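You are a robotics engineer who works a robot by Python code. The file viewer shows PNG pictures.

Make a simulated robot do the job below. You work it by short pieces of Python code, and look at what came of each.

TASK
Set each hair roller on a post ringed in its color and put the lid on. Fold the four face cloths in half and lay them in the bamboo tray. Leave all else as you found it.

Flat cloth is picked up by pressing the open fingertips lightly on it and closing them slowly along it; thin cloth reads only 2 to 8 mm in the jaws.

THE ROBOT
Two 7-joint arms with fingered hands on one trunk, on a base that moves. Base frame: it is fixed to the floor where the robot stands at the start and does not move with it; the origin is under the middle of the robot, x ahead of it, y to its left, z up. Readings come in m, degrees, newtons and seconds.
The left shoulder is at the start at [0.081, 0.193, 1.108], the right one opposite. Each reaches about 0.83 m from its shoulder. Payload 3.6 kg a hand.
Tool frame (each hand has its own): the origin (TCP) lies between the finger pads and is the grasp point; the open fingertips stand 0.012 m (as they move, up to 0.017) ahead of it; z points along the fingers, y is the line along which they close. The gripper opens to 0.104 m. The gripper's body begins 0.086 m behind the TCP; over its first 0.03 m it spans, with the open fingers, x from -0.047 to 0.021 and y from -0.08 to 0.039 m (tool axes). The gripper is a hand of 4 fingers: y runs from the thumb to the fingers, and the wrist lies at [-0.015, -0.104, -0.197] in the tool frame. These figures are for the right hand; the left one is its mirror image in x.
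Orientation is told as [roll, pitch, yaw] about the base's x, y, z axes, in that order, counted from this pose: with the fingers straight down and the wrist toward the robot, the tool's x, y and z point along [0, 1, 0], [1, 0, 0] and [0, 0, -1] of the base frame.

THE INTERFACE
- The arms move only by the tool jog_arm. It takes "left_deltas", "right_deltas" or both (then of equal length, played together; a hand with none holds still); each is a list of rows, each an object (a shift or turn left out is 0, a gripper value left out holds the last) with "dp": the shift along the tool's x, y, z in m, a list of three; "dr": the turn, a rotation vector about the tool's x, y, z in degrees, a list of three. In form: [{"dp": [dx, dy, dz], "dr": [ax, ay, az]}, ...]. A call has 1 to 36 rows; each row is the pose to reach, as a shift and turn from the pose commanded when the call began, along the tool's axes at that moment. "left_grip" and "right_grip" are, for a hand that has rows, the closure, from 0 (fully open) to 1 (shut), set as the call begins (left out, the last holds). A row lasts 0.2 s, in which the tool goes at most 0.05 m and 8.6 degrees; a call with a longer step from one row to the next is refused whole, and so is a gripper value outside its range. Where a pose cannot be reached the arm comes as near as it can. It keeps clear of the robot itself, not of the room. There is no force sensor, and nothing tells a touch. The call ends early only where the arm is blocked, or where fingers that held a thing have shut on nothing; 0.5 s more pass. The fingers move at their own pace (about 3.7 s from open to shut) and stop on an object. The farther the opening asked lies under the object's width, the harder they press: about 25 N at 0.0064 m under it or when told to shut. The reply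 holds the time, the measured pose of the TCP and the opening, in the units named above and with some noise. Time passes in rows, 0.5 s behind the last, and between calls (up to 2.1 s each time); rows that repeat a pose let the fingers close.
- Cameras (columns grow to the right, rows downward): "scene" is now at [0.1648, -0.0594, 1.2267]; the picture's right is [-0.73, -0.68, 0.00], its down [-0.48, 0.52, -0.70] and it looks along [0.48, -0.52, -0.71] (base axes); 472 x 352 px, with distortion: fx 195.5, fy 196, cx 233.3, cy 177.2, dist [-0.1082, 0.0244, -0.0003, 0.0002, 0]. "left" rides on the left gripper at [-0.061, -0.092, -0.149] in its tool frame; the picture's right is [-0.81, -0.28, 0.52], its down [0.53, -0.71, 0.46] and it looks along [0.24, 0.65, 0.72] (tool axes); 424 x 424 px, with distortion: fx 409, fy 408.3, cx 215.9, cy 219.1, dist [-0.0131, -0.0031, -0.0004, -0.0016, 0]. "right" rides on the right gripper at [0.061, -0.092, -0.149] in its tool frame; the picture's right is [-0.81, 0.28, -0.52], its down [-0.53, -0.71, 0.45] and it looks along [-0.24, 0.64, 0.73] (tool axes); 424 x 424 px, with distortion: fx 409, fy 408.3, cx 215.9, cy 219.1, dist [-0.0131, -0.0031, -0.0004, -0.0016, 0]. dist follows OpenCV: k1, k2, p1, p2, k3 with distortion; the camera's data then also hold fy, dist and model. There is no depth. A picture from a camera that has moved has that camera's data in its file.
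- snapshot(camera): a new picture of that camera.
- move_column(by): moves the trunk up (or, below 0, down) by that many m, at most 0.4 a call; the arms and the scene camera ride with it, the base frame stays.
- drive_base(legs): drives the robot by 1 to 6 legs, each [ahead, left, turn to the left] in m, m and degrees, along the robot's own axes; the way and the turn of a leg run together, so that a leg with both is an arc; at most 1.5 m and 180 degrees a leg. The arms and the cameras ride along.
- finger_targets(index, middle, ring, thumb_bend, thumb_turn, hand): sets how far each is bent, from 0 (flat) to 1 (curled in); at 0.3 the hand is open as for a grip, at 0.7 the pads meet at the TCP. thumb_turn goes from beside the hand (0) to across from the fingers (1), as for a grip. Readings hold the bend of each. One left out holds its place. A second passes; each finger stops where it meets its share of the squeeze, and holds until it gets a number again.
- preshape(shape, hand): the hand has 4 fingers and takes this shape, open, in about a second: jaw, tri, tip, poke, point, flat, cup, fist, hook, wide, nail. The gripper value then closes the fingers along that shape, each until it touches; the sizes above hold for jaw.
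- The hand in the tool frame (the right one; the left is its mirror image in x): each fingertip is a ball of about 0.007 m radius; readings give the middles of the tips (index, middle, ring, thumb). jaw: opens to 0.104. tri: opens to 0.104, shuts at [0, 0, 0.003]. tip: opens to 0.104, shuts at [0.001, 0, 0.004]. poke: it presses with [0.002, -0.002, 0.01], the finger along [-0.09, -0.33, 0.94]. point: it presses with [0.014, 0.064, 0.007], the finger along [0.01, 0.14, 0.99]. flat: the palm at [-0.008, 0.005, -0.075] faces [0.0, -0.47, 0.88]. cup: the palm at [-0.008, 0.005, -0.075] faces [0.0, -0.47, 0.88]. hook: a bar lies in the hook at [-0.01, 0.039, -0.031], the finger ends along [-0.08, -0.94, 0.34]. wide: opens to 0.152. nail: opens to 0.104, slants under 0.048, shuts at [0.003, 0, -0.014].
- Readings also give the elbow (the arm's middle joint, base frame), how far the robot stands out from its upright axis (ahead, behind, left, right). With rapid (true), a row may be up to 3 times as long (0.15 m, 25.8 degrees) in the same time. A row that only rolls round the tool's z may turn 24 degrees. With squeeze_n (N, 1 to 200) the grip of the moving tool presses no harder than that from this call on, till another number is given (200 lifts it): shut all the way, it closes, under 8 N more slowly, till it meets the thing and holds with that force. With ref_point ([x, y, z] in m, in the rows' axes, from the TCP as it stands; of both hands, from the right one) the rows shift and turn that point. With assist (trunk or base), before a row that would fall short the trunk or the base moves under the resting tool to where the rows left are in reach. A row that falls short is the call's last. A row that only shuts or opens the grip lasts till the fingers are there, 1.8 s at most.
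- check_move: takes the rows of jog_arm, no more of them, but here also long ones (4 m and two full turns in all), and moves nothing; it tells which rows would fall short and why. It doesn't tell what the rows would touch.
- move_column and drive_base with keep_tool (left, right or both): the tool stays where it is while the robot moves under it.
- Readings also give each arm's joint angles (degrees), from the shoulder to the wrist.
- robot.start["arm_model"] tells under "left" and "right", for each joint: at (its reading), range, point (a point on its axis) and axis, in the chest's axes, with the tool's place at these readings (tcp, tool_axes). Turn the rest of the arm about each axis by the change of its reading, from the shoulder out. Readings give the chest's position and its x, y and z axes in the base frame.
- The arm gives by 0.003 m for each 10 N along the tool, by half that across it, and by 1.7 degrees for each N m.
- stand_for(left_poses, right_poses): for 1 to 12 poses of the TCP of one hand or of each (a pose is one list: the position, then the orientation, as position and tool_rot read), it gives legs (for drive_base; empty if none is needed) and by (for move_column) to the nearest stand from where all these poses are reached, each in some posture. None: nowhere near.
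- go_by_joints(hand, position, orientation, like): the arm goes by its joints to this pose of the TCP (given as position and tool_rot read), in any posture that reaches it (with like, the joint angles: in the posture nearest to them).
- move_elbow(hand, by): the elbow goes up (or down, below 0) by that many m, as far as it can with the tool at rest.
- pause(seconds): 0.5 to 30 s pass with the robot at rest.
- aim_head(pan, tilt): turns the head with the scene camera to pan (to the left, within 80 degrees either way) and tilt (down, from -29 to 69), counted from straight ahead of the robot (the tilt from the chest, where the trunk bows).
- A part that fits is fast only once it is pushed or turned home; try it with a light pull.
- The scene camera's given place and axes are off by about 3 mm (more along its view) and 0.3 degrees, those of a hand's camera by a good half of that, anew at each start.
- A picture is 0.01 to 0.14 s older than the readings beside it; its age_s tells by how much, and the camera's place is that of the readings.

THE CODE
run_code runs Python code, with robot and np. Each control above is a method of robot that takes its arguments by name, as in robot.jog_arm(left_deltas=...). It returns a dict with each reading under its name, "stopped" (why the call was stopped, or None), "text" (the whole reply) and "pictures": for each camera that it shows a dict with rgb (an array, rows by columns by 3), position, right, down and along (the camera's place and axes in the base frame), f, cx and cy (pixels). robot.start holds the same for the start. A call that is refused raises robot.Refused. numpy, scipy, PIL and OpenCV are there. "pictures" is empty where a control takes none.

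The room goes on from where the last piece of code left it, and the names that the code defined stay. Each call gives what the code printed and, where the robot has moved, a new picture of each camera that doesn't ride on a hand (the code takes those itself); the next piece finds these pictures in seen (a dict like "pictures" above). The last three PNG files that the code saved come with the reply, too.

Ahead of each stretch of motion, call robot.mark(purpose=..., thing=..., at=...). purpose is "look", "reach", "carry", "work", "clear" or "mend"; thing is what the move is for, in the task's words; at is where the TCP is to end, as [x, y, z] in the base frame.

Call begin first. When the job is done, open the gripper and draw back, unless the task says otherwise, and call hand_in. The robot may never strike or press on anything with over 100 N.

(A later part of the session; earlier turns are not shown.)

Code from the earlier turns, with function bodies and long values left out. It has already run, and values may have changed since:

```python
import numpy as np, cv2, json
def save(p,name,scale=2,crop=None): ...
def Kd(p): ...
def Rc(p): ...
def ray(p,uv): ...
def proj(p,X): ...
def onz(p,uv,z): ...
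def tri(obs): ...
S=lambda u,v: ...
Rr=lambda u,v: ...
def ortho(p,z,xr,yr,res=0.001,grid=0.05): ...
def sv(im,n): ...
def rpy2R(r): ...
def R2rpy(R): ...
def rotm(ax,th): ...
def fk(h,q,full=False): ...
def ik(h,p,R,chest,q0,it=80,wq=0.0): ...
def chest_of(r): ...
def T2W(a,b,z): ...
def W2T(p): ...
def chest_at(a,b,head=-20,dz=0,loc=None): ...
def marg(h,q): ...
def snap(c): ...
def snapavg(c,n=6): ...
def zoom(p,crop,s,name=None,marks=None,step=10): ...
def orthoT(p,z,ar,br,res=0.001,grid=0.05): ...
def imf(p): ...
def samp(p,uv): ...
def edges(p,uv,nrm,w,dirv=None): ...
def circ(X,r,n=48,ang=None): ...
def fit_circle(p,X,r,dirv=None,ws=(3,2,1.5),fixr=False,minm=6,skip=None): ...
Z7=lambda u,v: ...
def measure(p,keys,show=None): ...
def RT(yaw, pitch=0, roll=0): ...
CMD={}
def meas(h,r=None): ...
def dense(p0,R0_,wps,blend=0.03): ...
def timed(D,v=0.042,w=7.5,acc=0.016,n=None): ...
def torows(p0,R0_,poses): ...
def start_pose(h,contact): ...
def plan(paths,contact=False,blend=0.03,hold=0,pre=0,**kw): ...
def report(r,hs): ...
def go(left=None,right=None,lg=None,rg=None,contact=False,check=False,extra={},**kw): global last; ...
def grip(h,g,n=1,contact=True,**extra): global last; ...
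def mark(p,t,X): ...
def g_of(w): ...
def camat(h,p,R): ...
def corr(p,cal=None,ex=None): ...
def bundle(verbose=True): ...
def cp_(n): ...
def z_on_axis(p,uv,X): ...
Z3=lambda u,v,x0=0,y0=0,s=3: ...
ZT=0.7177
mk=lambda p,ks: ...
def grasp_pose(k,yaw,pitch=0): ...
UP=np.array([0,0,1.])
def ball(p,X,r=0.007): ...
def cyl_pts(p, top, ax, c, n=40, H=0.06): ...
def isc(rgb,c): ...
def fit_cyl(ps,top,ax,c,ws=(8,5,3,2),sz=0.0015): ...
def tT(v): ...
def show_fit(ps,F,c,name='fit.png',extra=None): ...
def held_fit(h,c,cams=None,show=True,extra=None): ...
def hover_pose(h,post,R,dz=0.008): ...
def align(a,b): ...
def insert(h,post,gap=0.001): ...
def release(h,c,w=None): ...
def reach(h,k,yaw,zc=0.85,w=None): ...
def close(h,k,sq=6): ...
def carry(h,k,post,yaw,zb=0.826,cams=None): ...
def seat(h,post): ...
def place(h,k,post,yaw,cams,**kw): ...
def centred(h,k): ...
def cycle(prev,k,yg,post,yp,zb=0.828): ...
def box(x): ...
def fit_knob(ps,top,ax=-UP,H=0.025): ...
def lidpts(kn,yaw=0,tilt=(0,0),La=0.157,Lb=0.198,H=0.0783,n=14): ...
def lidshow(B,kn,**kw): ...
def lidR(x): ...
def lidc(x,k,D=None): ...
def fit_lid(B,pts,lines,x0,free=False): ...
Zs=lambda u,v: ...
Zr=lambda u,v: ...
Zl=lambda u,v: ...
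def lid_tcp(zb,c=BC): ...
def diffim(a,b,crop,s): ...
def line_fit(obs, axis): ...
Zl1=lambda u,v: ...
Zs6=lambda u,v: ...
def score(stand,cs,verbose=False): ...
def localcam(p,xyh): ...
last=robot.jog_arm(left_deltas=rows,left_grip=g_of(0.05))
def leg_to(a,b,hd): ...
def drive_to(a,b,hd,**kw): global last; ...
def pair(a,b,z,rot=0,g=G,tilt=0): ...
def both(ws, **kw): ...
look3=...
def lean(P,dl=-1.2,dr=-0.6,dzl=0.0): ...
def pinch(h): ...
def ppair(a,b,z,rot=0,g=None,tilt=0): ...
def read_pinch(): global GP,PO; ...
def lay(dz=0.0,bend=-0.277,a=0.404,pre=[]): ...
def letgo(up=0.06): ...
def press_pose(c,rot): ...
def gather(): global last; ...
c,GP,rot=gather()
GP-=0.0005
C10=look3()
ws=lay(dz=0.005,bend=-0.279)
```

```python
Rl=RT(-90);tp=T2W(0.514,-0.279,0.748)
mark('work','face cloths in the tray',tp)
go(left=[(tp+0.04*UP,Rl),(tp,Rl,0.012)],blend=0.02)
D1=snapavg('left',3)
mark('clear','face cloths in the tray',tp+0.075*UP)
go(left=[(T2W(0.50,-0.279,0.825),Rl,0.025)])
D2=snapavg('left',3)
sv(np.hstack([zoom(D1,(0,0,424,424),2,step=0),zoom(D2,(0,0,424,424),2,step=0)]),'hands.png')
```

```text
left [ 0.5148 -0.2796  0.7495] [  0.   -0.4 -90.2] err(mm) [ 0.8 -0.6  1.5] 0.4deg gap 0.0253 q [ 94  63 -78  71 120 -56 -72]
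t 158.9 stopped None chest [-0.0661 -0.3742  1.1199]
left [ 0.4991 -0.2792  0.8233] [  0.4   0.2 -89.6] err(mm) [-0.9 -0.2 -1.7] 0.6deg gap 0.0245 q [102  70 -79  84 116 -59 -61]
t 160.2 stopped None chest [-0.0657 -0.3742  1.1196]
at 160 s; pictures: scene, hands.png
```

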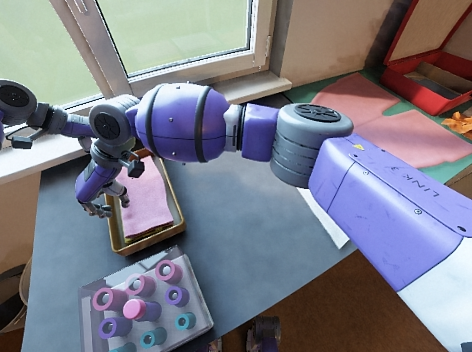

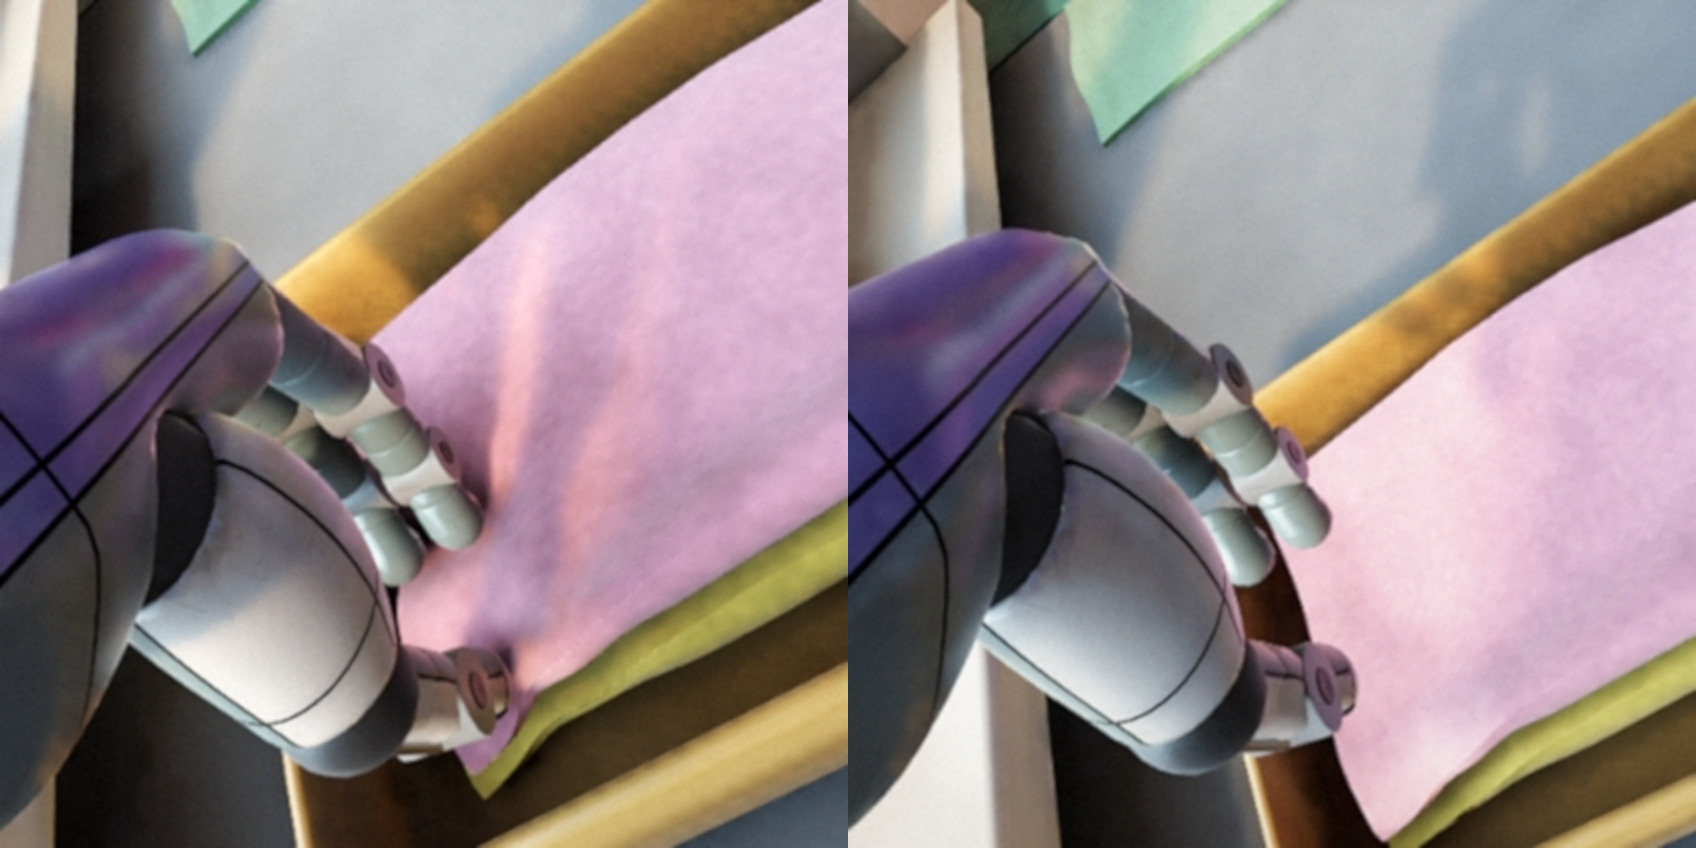

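```python
CUR='green';mark('reach','green face cloth',T2W(0.521,-0.85,0.731))
drive_to(-0.115,-0.635,-27)
E1={c:snapavg(c,4) for c in('left','right','scene')}
sv(orthoT(corr(E1['scene']) ,ZT+0.004,(-0.02,0.66),(-1.05,-0.15),0.0007,0.05),'c.png')
sv(orthoT(corr(E1['left']) ,ZT+0.004,(0.2,0.66),(-1.05,-0.65),0.0005,0.05),'b.png')
save(E1['scene'],'scene.png',3)
```

```text
left [ 0.5096 -0.5704  0.8234] [  0.3   0.1 -89.7]  gap 0.0245 q [102  70 -79  84 116 -59 -61]
right [ 0.3386 -0.5607  0.8229] [ 0.   0.  89.8]  gap 0.0238 q [105 -12 -87  72  95 -61 -39]
t 163.3 stopped None chest [-0.0561 -0.6647  1.1196]
leg [0.1375, -0.2526, -0.2] stand [-0.113  -0.6382] -26.6 took 3.1
at 163 s; pictures: scene, c.png, b.png, scene.png
```

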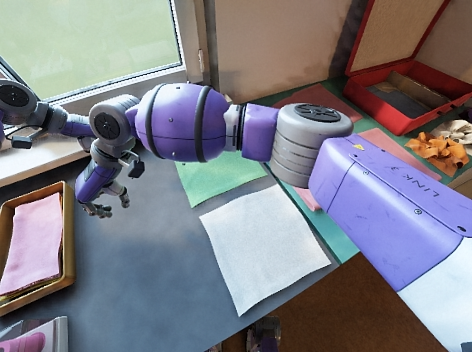

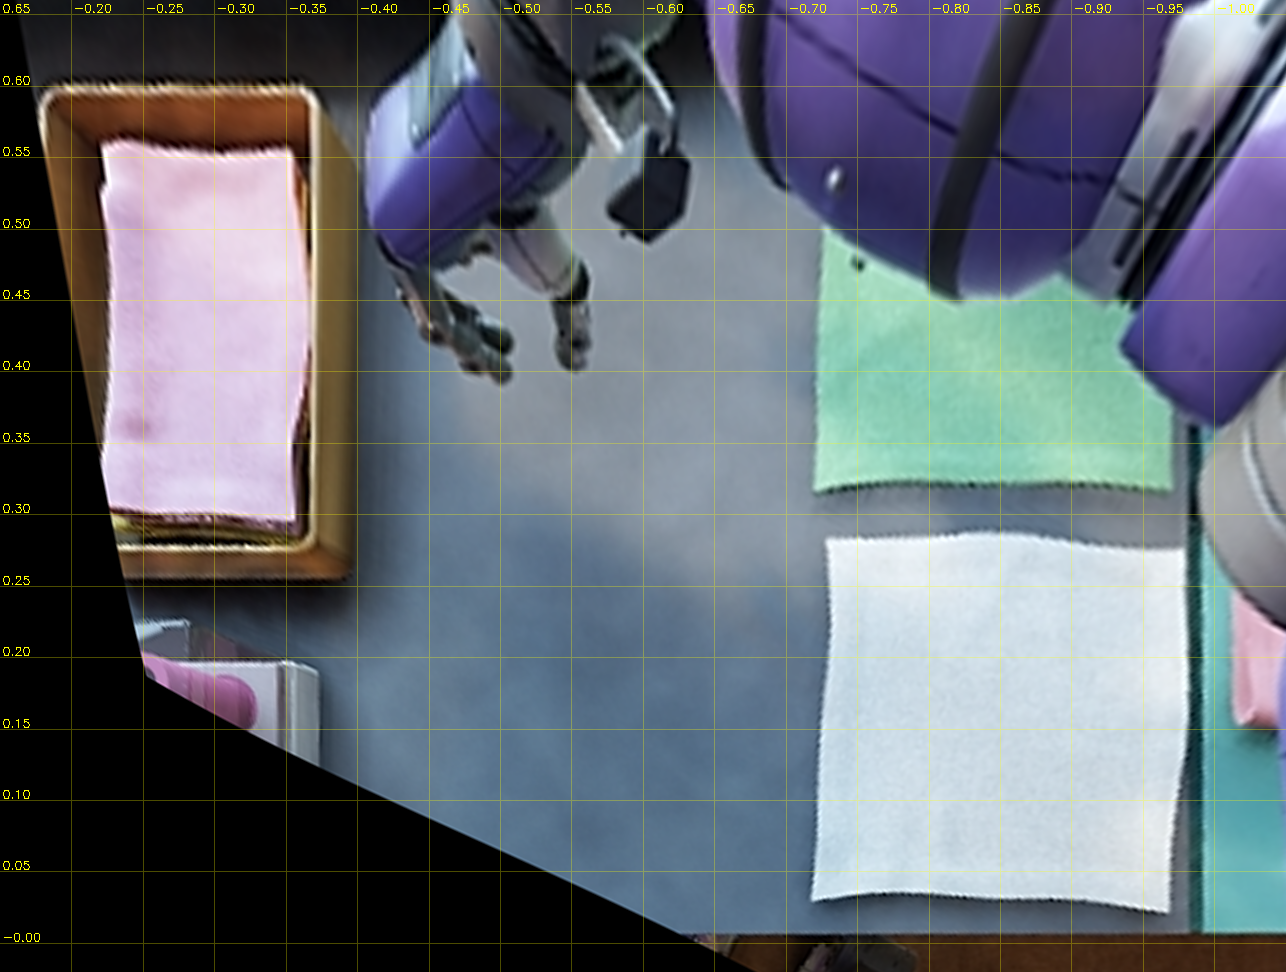

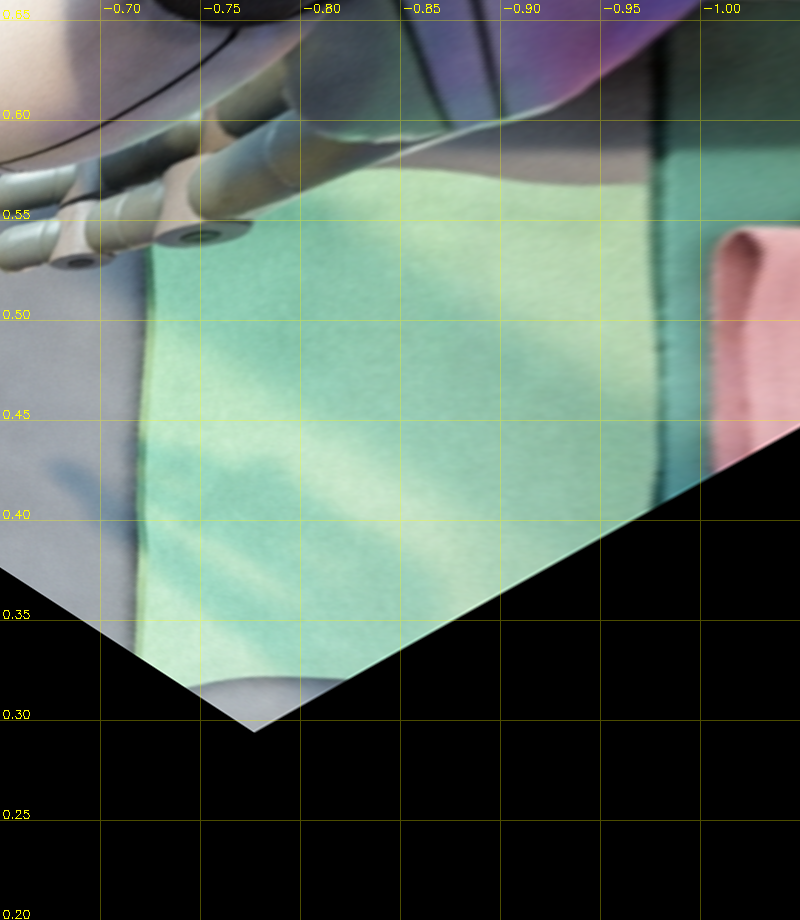

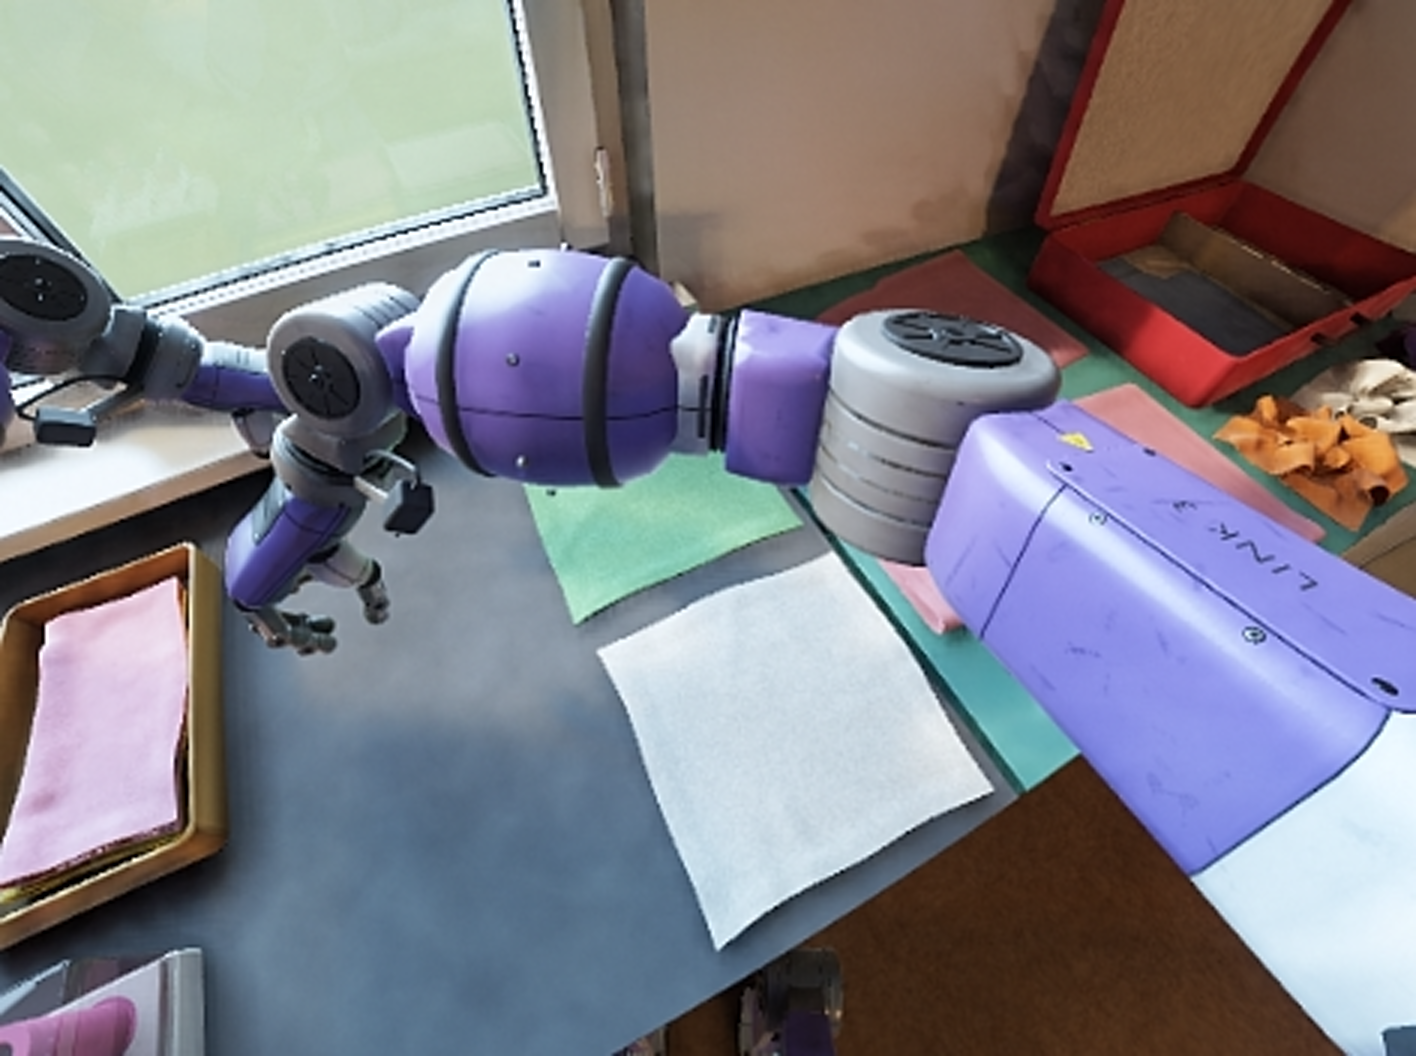

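```python
G_=(0.4455,-0.8485);Gr=-1.0
ws=[(pair(G_[0],G_[1]+0.01,0.785,Gr),None),(lean(pair(*G_,0.748,Gr),-1.0,-0.6),0.018),(press_pose(G_,Gr),0.006)]
both(ws,check=True,blend=[0.025,0.005])
mark('reach','green face cloth',ws[-1][0]['left'][0])
both(ws,blend=[0.025,0.005],lg=g_of(0.051),rg=g_of(0.052))
def pressed(): 
    e=[meas(h)[0][2]-CMD[h][0][2] for h in('left','right')];print('press mm',np.round(e,4)*1000,last['left_finger_gap'],last['right_finger_gap']);return min(e)>0.0012 and max(e)<0.006 and not last['stopped']
if pressed():
    c,GP,rot=gather()
E2=look3()
sv(np.hstack([orthoT(corr(E2[k]),ZT+0.004,(G_[0]-0.175,G_[0]+0.175),(G_[1]-0.175,G_[1]+0.175),0.0007,0.05) for k in('scene','left','right')]),'c.png')
```

```text
13 rows; every row is in reach
left fingertips at the last pose, as now bent (base frame): [[0.658, -1.166, 0.727], [0.675, -1.172, 0.727], [0.7, -1.153, 0.786], [0.68, -1.133, 0.727]]
right fingertips at the last pose, as now bent (base frame): [[0.533, -1.077, 0.727], [0.549, -1.083, 0.727], [0.554, -1.114, 0.786], [0.526, -1.116, 0.727]]
left [ 0.5201 -0.8502  0.734 ] [ -0.1  -0.8 -91. ] err(mm) [-0.3 -0.4  3.4] 0.2deg gap 0.051 q [101  22 -82  45 107 -50 -56]
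right [ 0.3703 -0.8467  0.7333] [-0.2 -0.5 88.9] err(mm) [-0.2  0.5  3. ] 0.2deg gap 0.0522 q [ 98  13 -80  58 106 -71 -81]
t 166.4 stopped None chest [-0.0569 -0.6644  1.1198]
press mm [3.4 3. ] 0.051 0.0522
left [ 0.5206 -0.8493  0.7331] [  0.1  -0.8 -90.9] err(mm) [0.1 0.5 2.5] 0.2deg gap 0.0 q [101  22 -82  45 107 -50 -56]
right [ 0.3704 -0.8461  0.7338] [-0.2 -0.6 88.9] err(mm) [-0.1  1.1  3.5] 0.2deg gap 0.0 q [ 98  13 -80  58 106 -71 -81]
t 170.7 stopped None chest [-0.0569 -0.6642  1.1197]
pinch centre [ 0.4454 -0.8456  0.731 ] dist 0.1504 rot 5.0 {'left': array([-0.0004, -0.0102,  0.0015]), 'right': array([-0.0001, -0.0061,  0.0033])}
at 171 s; pictures: scene, hands.png, scene.png, c.png
```

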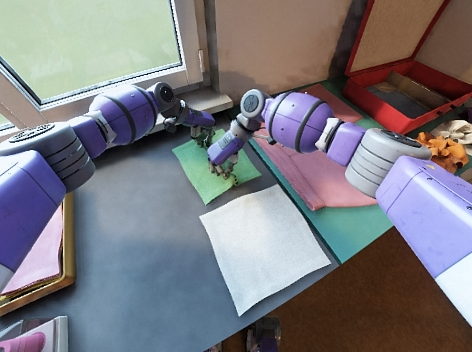

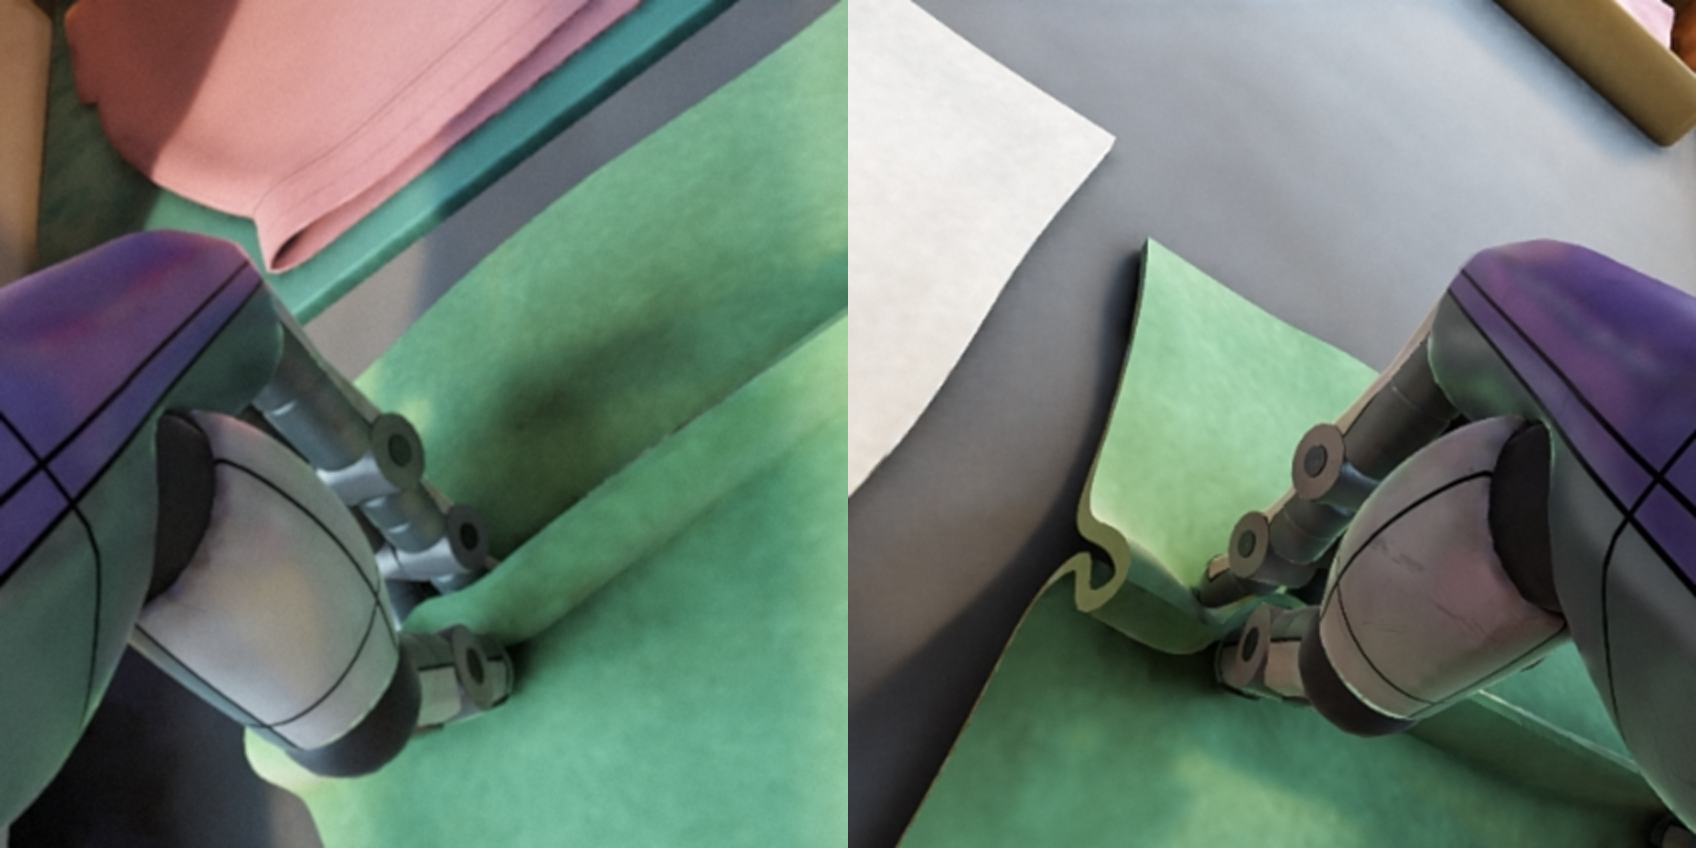

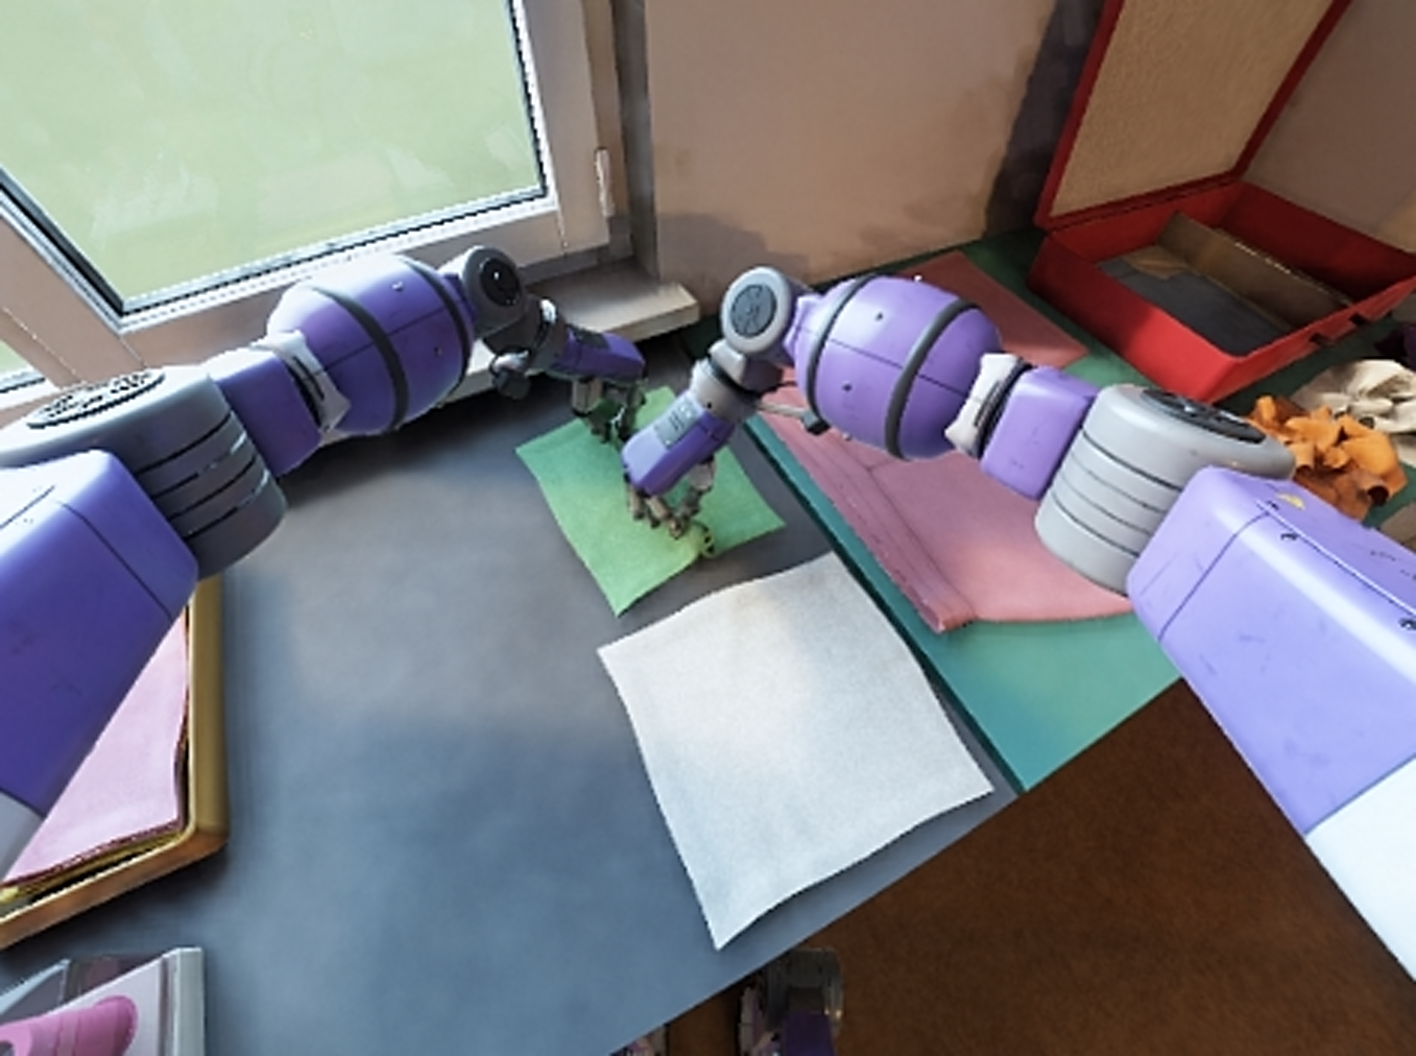

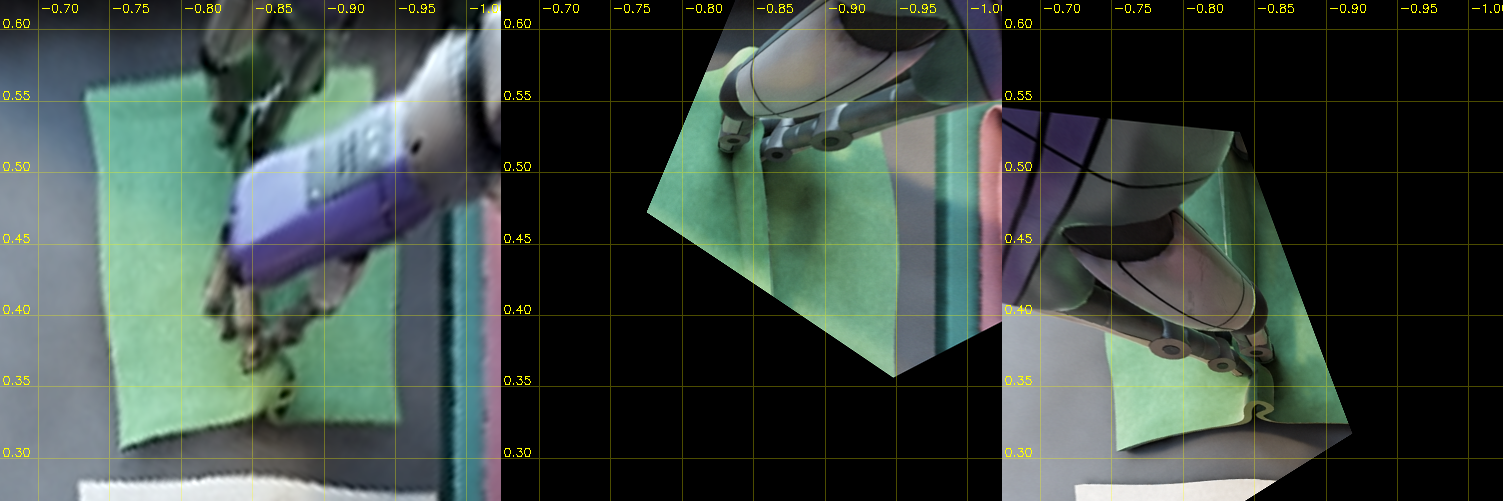

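```python
print(last['left_fingertips'],last['right_fingertips'])
GP-=0.0005
ws=[(ppair(c[0],c[1],0.765,rot*0.7),0.012),(ppair(c[0]-0.01,c[1],0.825,rot*0.2),0.02),(ppair(0.41,-0.825,0.853),0.02)]
mark('work','green face cloth',ws[-1][0]['left'][0])
both(ws,contact=True,blend=0.015)
read_pinch();print(last['left_fingertips'],last['right_fingertips']);E3=look3()
```

```text
[[-0.0092, -0.0022, 0.0017], [0.0088, -0.0029, 0.002], [0.0246, -0.0045, -0.0654], [-0.0006, -0.0179, 0.0011]] [[0.0102, -0.0007, 0.0031], [-0.009, 0.0027, 0.0034], [-0.0253, -0.0041, -0.0666], [-0.0009, -0.0132, 0.0033]]
left [ 0.485  -0.8354  0.854 ] [  0.1   0.1 -89.9] err(mm) [-0.1 -0.2 -0.5] 0.2deg gap 0.0 q [113  36 -86  75 100 -54 -30]
right [ 0.3353 -0.8194  0.8566] [ 0.1  0.1 90.3] err(mm) [ 0.1 -0.5  0.3] 0.3deg gap 0.0 q [107  21 -78  83 107 -75 -61]
t 173.2 stopped None chest [-0.0559 -0.6648  1.1195]
pinch centre [ 0.4098 -0.8257  0.8528] dist 0.1486 rot 0.0 {'left': array([-0.0008, -0.0097,  0.0017]), 'right': array([-0.0002, -0.0063,  0.0034])}
[[-0.0096, -0.0023, 0.0017], [0.0088, -0.0029, 0.002], [0.0246, -0.0045, -0.0654], [-0.0013, -0.0169, 0.0016]] [[0.0102, -0.0007, 0.0031], [-0.0091, 0.002, 0.0039], [-0.0253, -0.0041, -0.0666], [-0.0009, -0.0132, 0.0033]]
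at 173 s; pictures: scene, hands.png, scene.png
```

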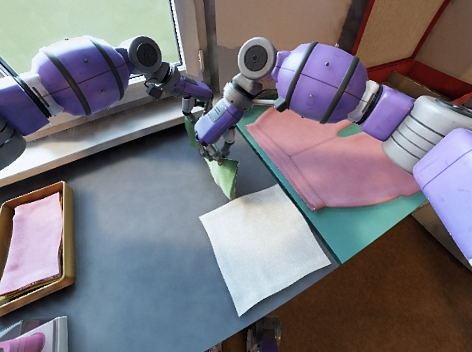

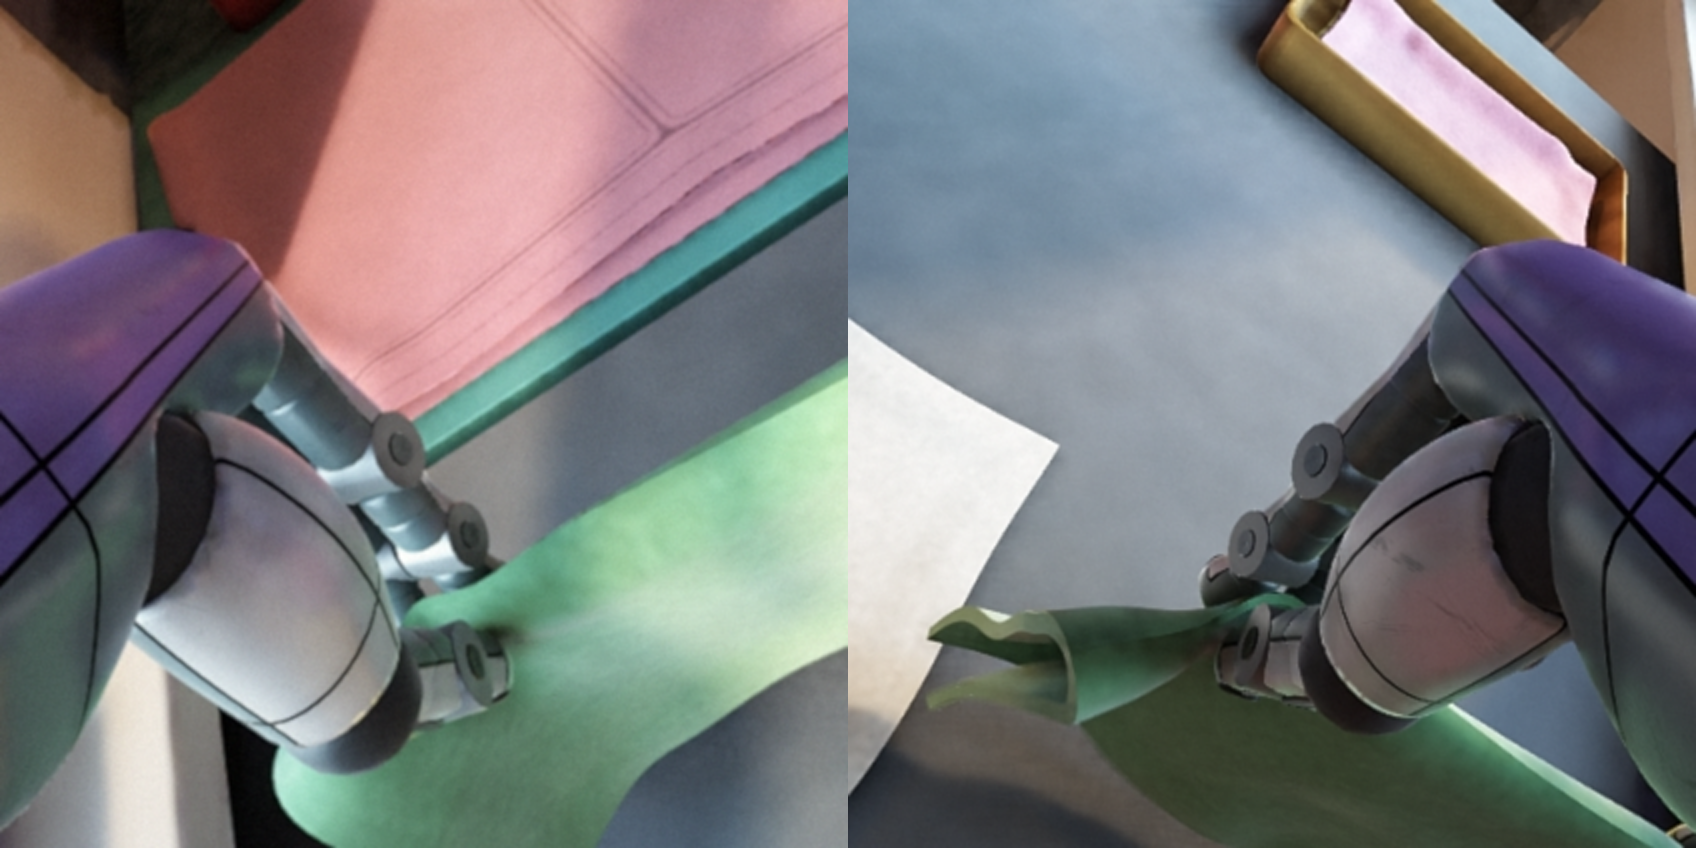

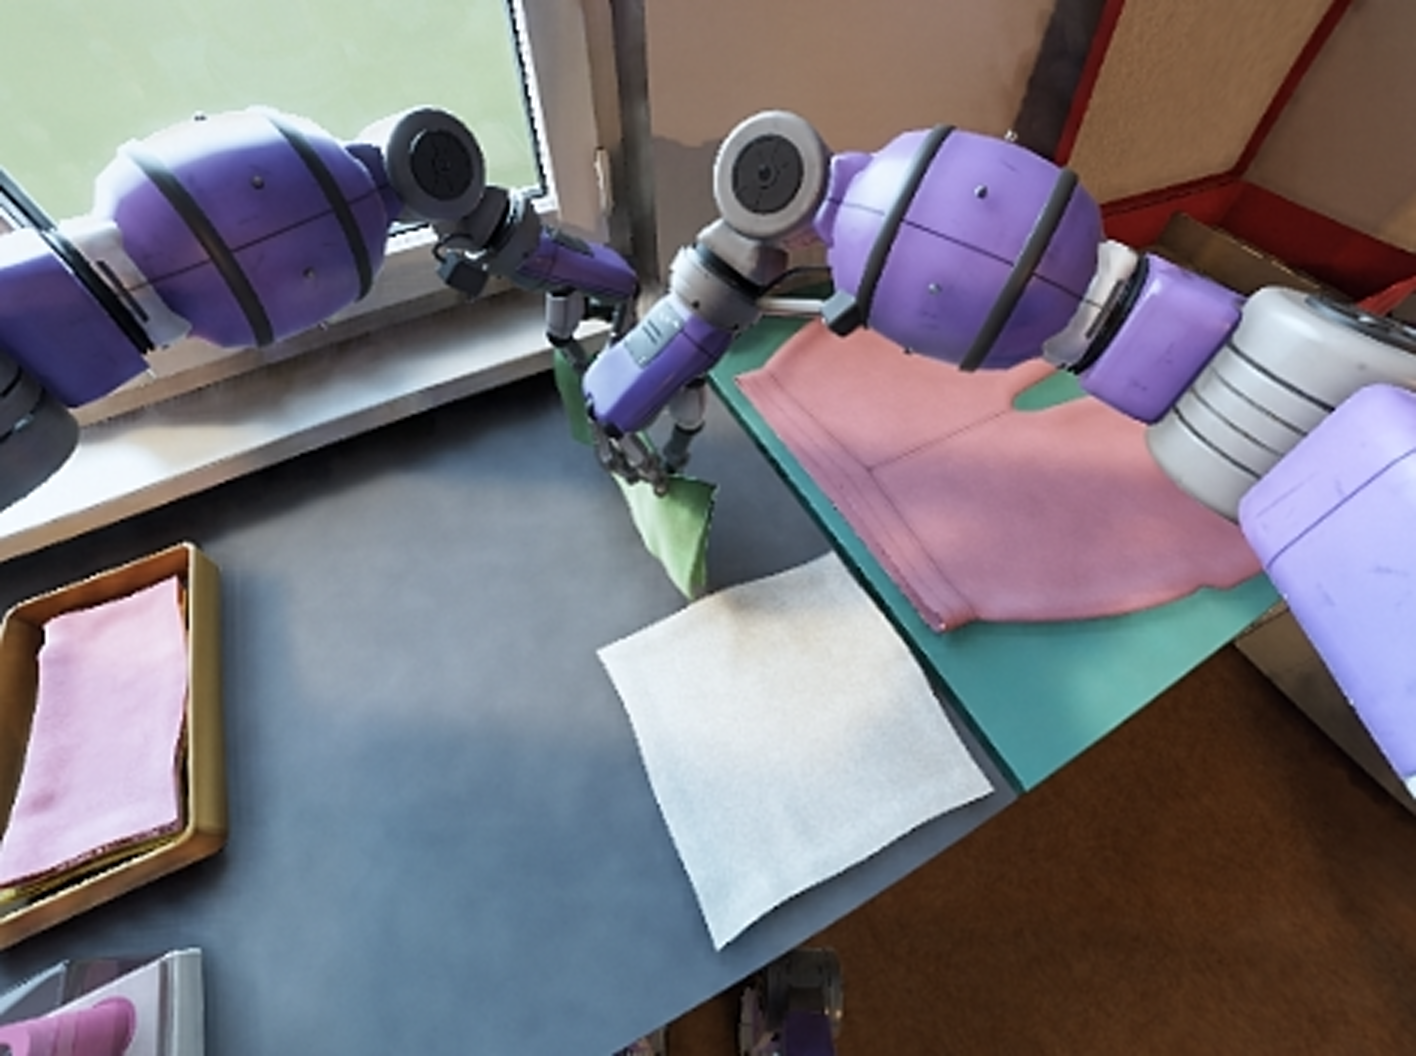

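```python
mark('carry','green face cloth',T2W(0.479,-0.289,0.772))
drive_to(-0.118,-0.35,-27)
c,g_,rot=read_pinch();E4=look3()
sv(orthoT(corr(E4['scene']),0.762,(0.22,0.6),(-0.45,-0.18),0.0005,0.02),'c.png')
```

```text
left [ 0.4789 -0.5542  0.854 ] [  0.    0.1 -90.3]  gap 0.0 q [113  36 -86  75 101 -54 -30]
right [ 0.3288 -0.5371  0.8562] [ 0.1  0.  89.5]  gap 0.0 q [107  22 -78  83 107 -75 -60]
t 176.2 stopped None chest [-0.0611 -0.3807  1.1195]
leg [-0.1346, 0.2552, -0.4] stand [-0.1172 -0.3502] -27.2 took 3.0
pinch centre [ 0.4035 -0.5439  0.8525] dist 0.1492 rot -0.4 {'left': array([-0.0008, -0.0097,  0.0017]), 'right': array([-0.0002, -0.0063,  0.0034])}
at 176 s; pictures: scene, hands.png, scene.png, c.png
```

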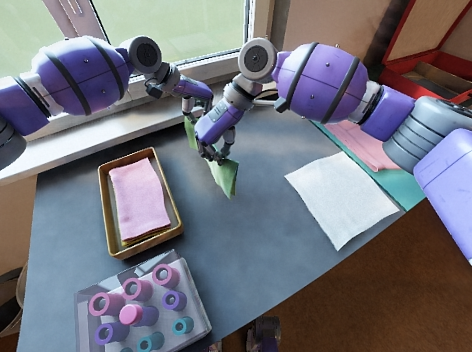

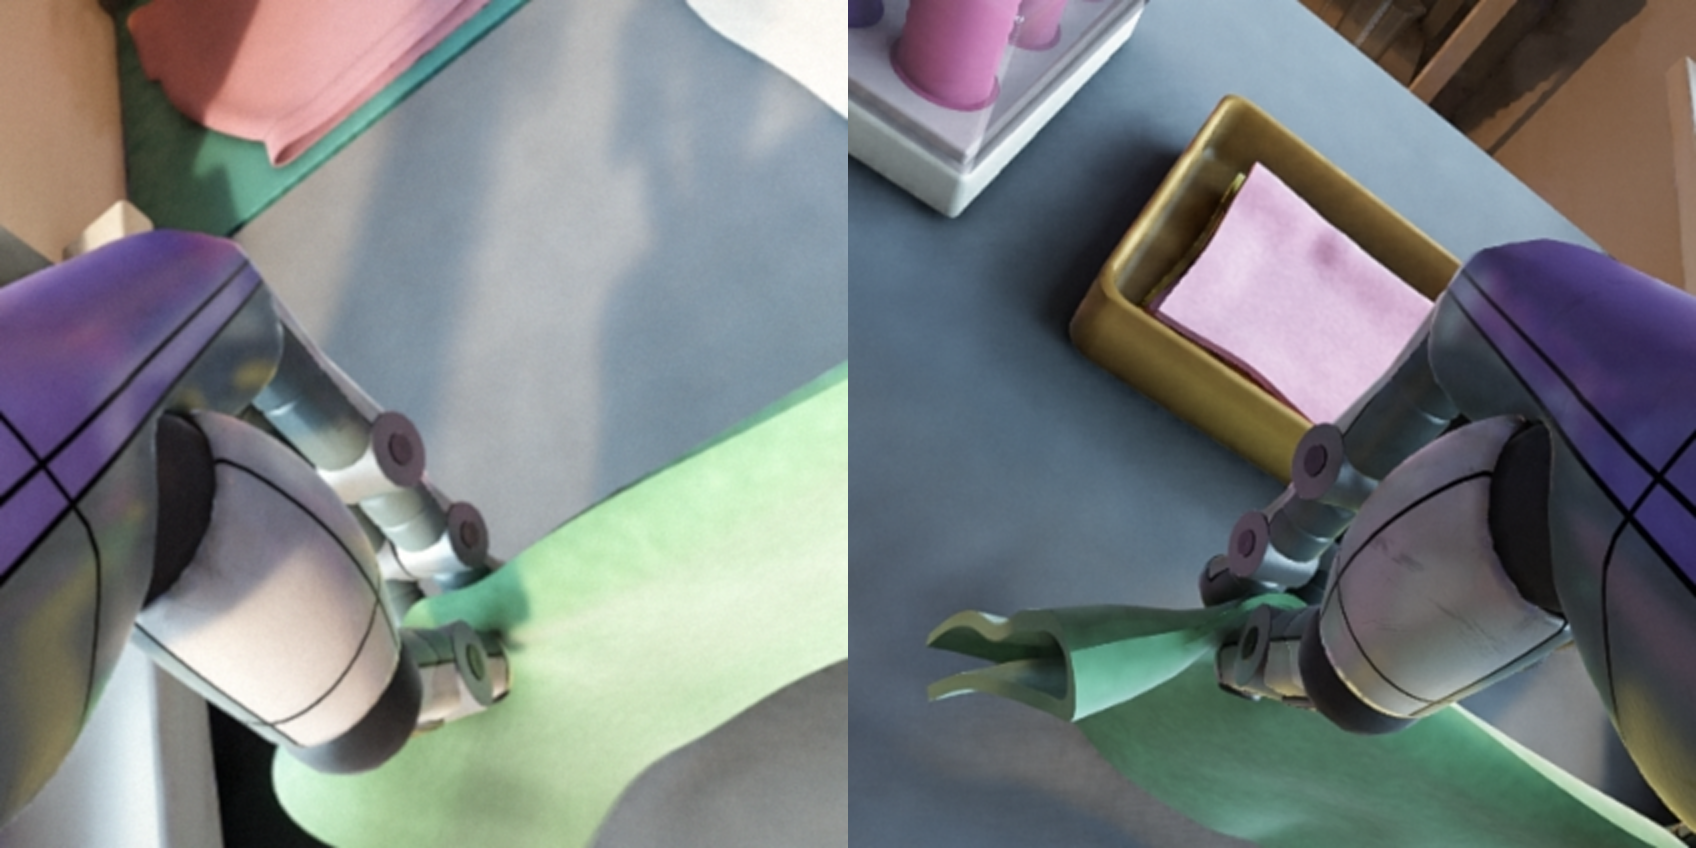

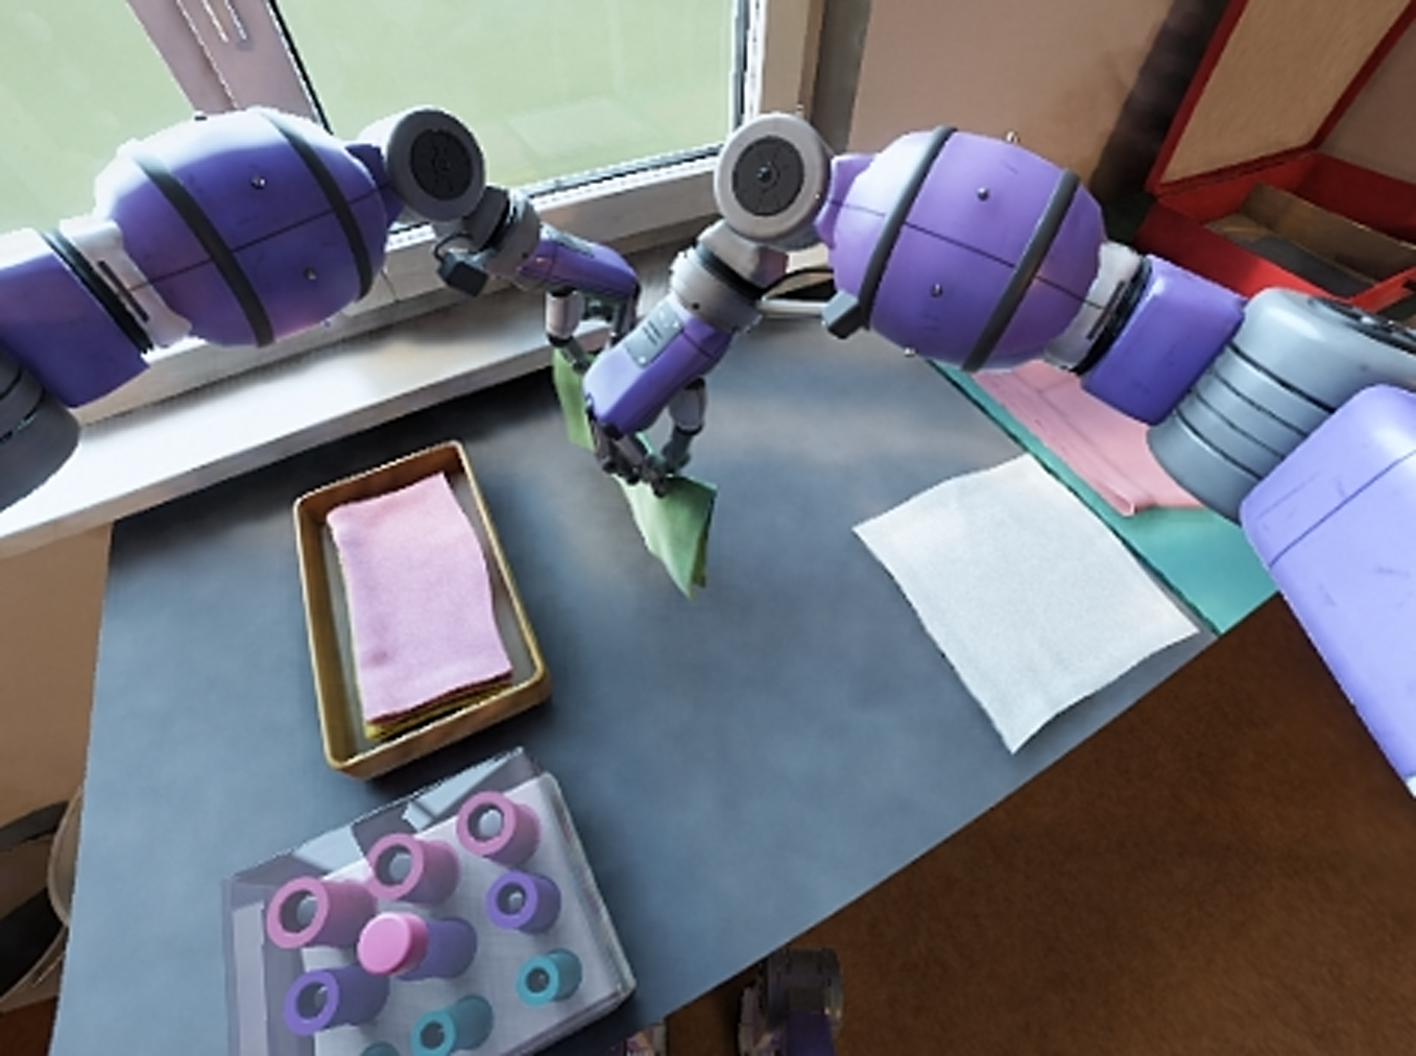

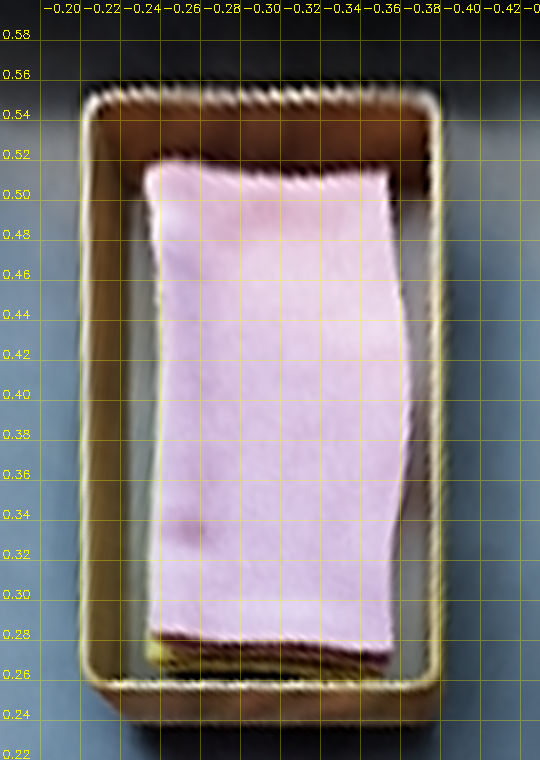

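```python
for a_,b_ in(((511,672),(312,311)),((364,716),(408,162))):
    X,e=tri([(corr(E4['scene']),Z3(*a_)),(corr(E4['right']),Z3(*b_,0,0,2))]);print(W2T(X),e)
ws=lay(dz=0.014,bend=-0.279,a=0.403);mark('carry','green face cloth',ws[-1][0]['left'][0])
both(ws,blend=0.02)
read_pinch();E5=look3()
```

```text
[ 0.2815 -0.3722  0.7454] [array([-0.3, -0.2]), array([-1. ,  0.1])]
[ 0.287  -0.2557  0.7607] [array([0.8, 0.8]), array([ 2.6, -0.2])]
left [ 0.4786 -0.2883  0.7725] [  0.1   0.  -89.8] err(mm) [ 0.   0.4 -0.2] 0.2deg gap 0.0 q [ 95  71 -80  88 116 -51 -62]
right [ 0.3282 -0.2725  0.774 ] [-0.3  0.  90. ] err(mm) [ 0.1  0.2 -0.4] 0.3deg gap 0.0 q [ 99 -13 -89  69  91 -58 -42]
t 179.8 stopped None chest [-0.0613 -0.3799  1.1199]
pinch centre [ 0.403  -0.2787  0.7707] dist 0.1493 rot 0.1 {'left': array([-0.0008, -0.0097,  0.0017]), 'right': array([-0.0002, -0.0063,  0.0034])}
at 180 s; pictures: scene, hands.png, scene.png
```

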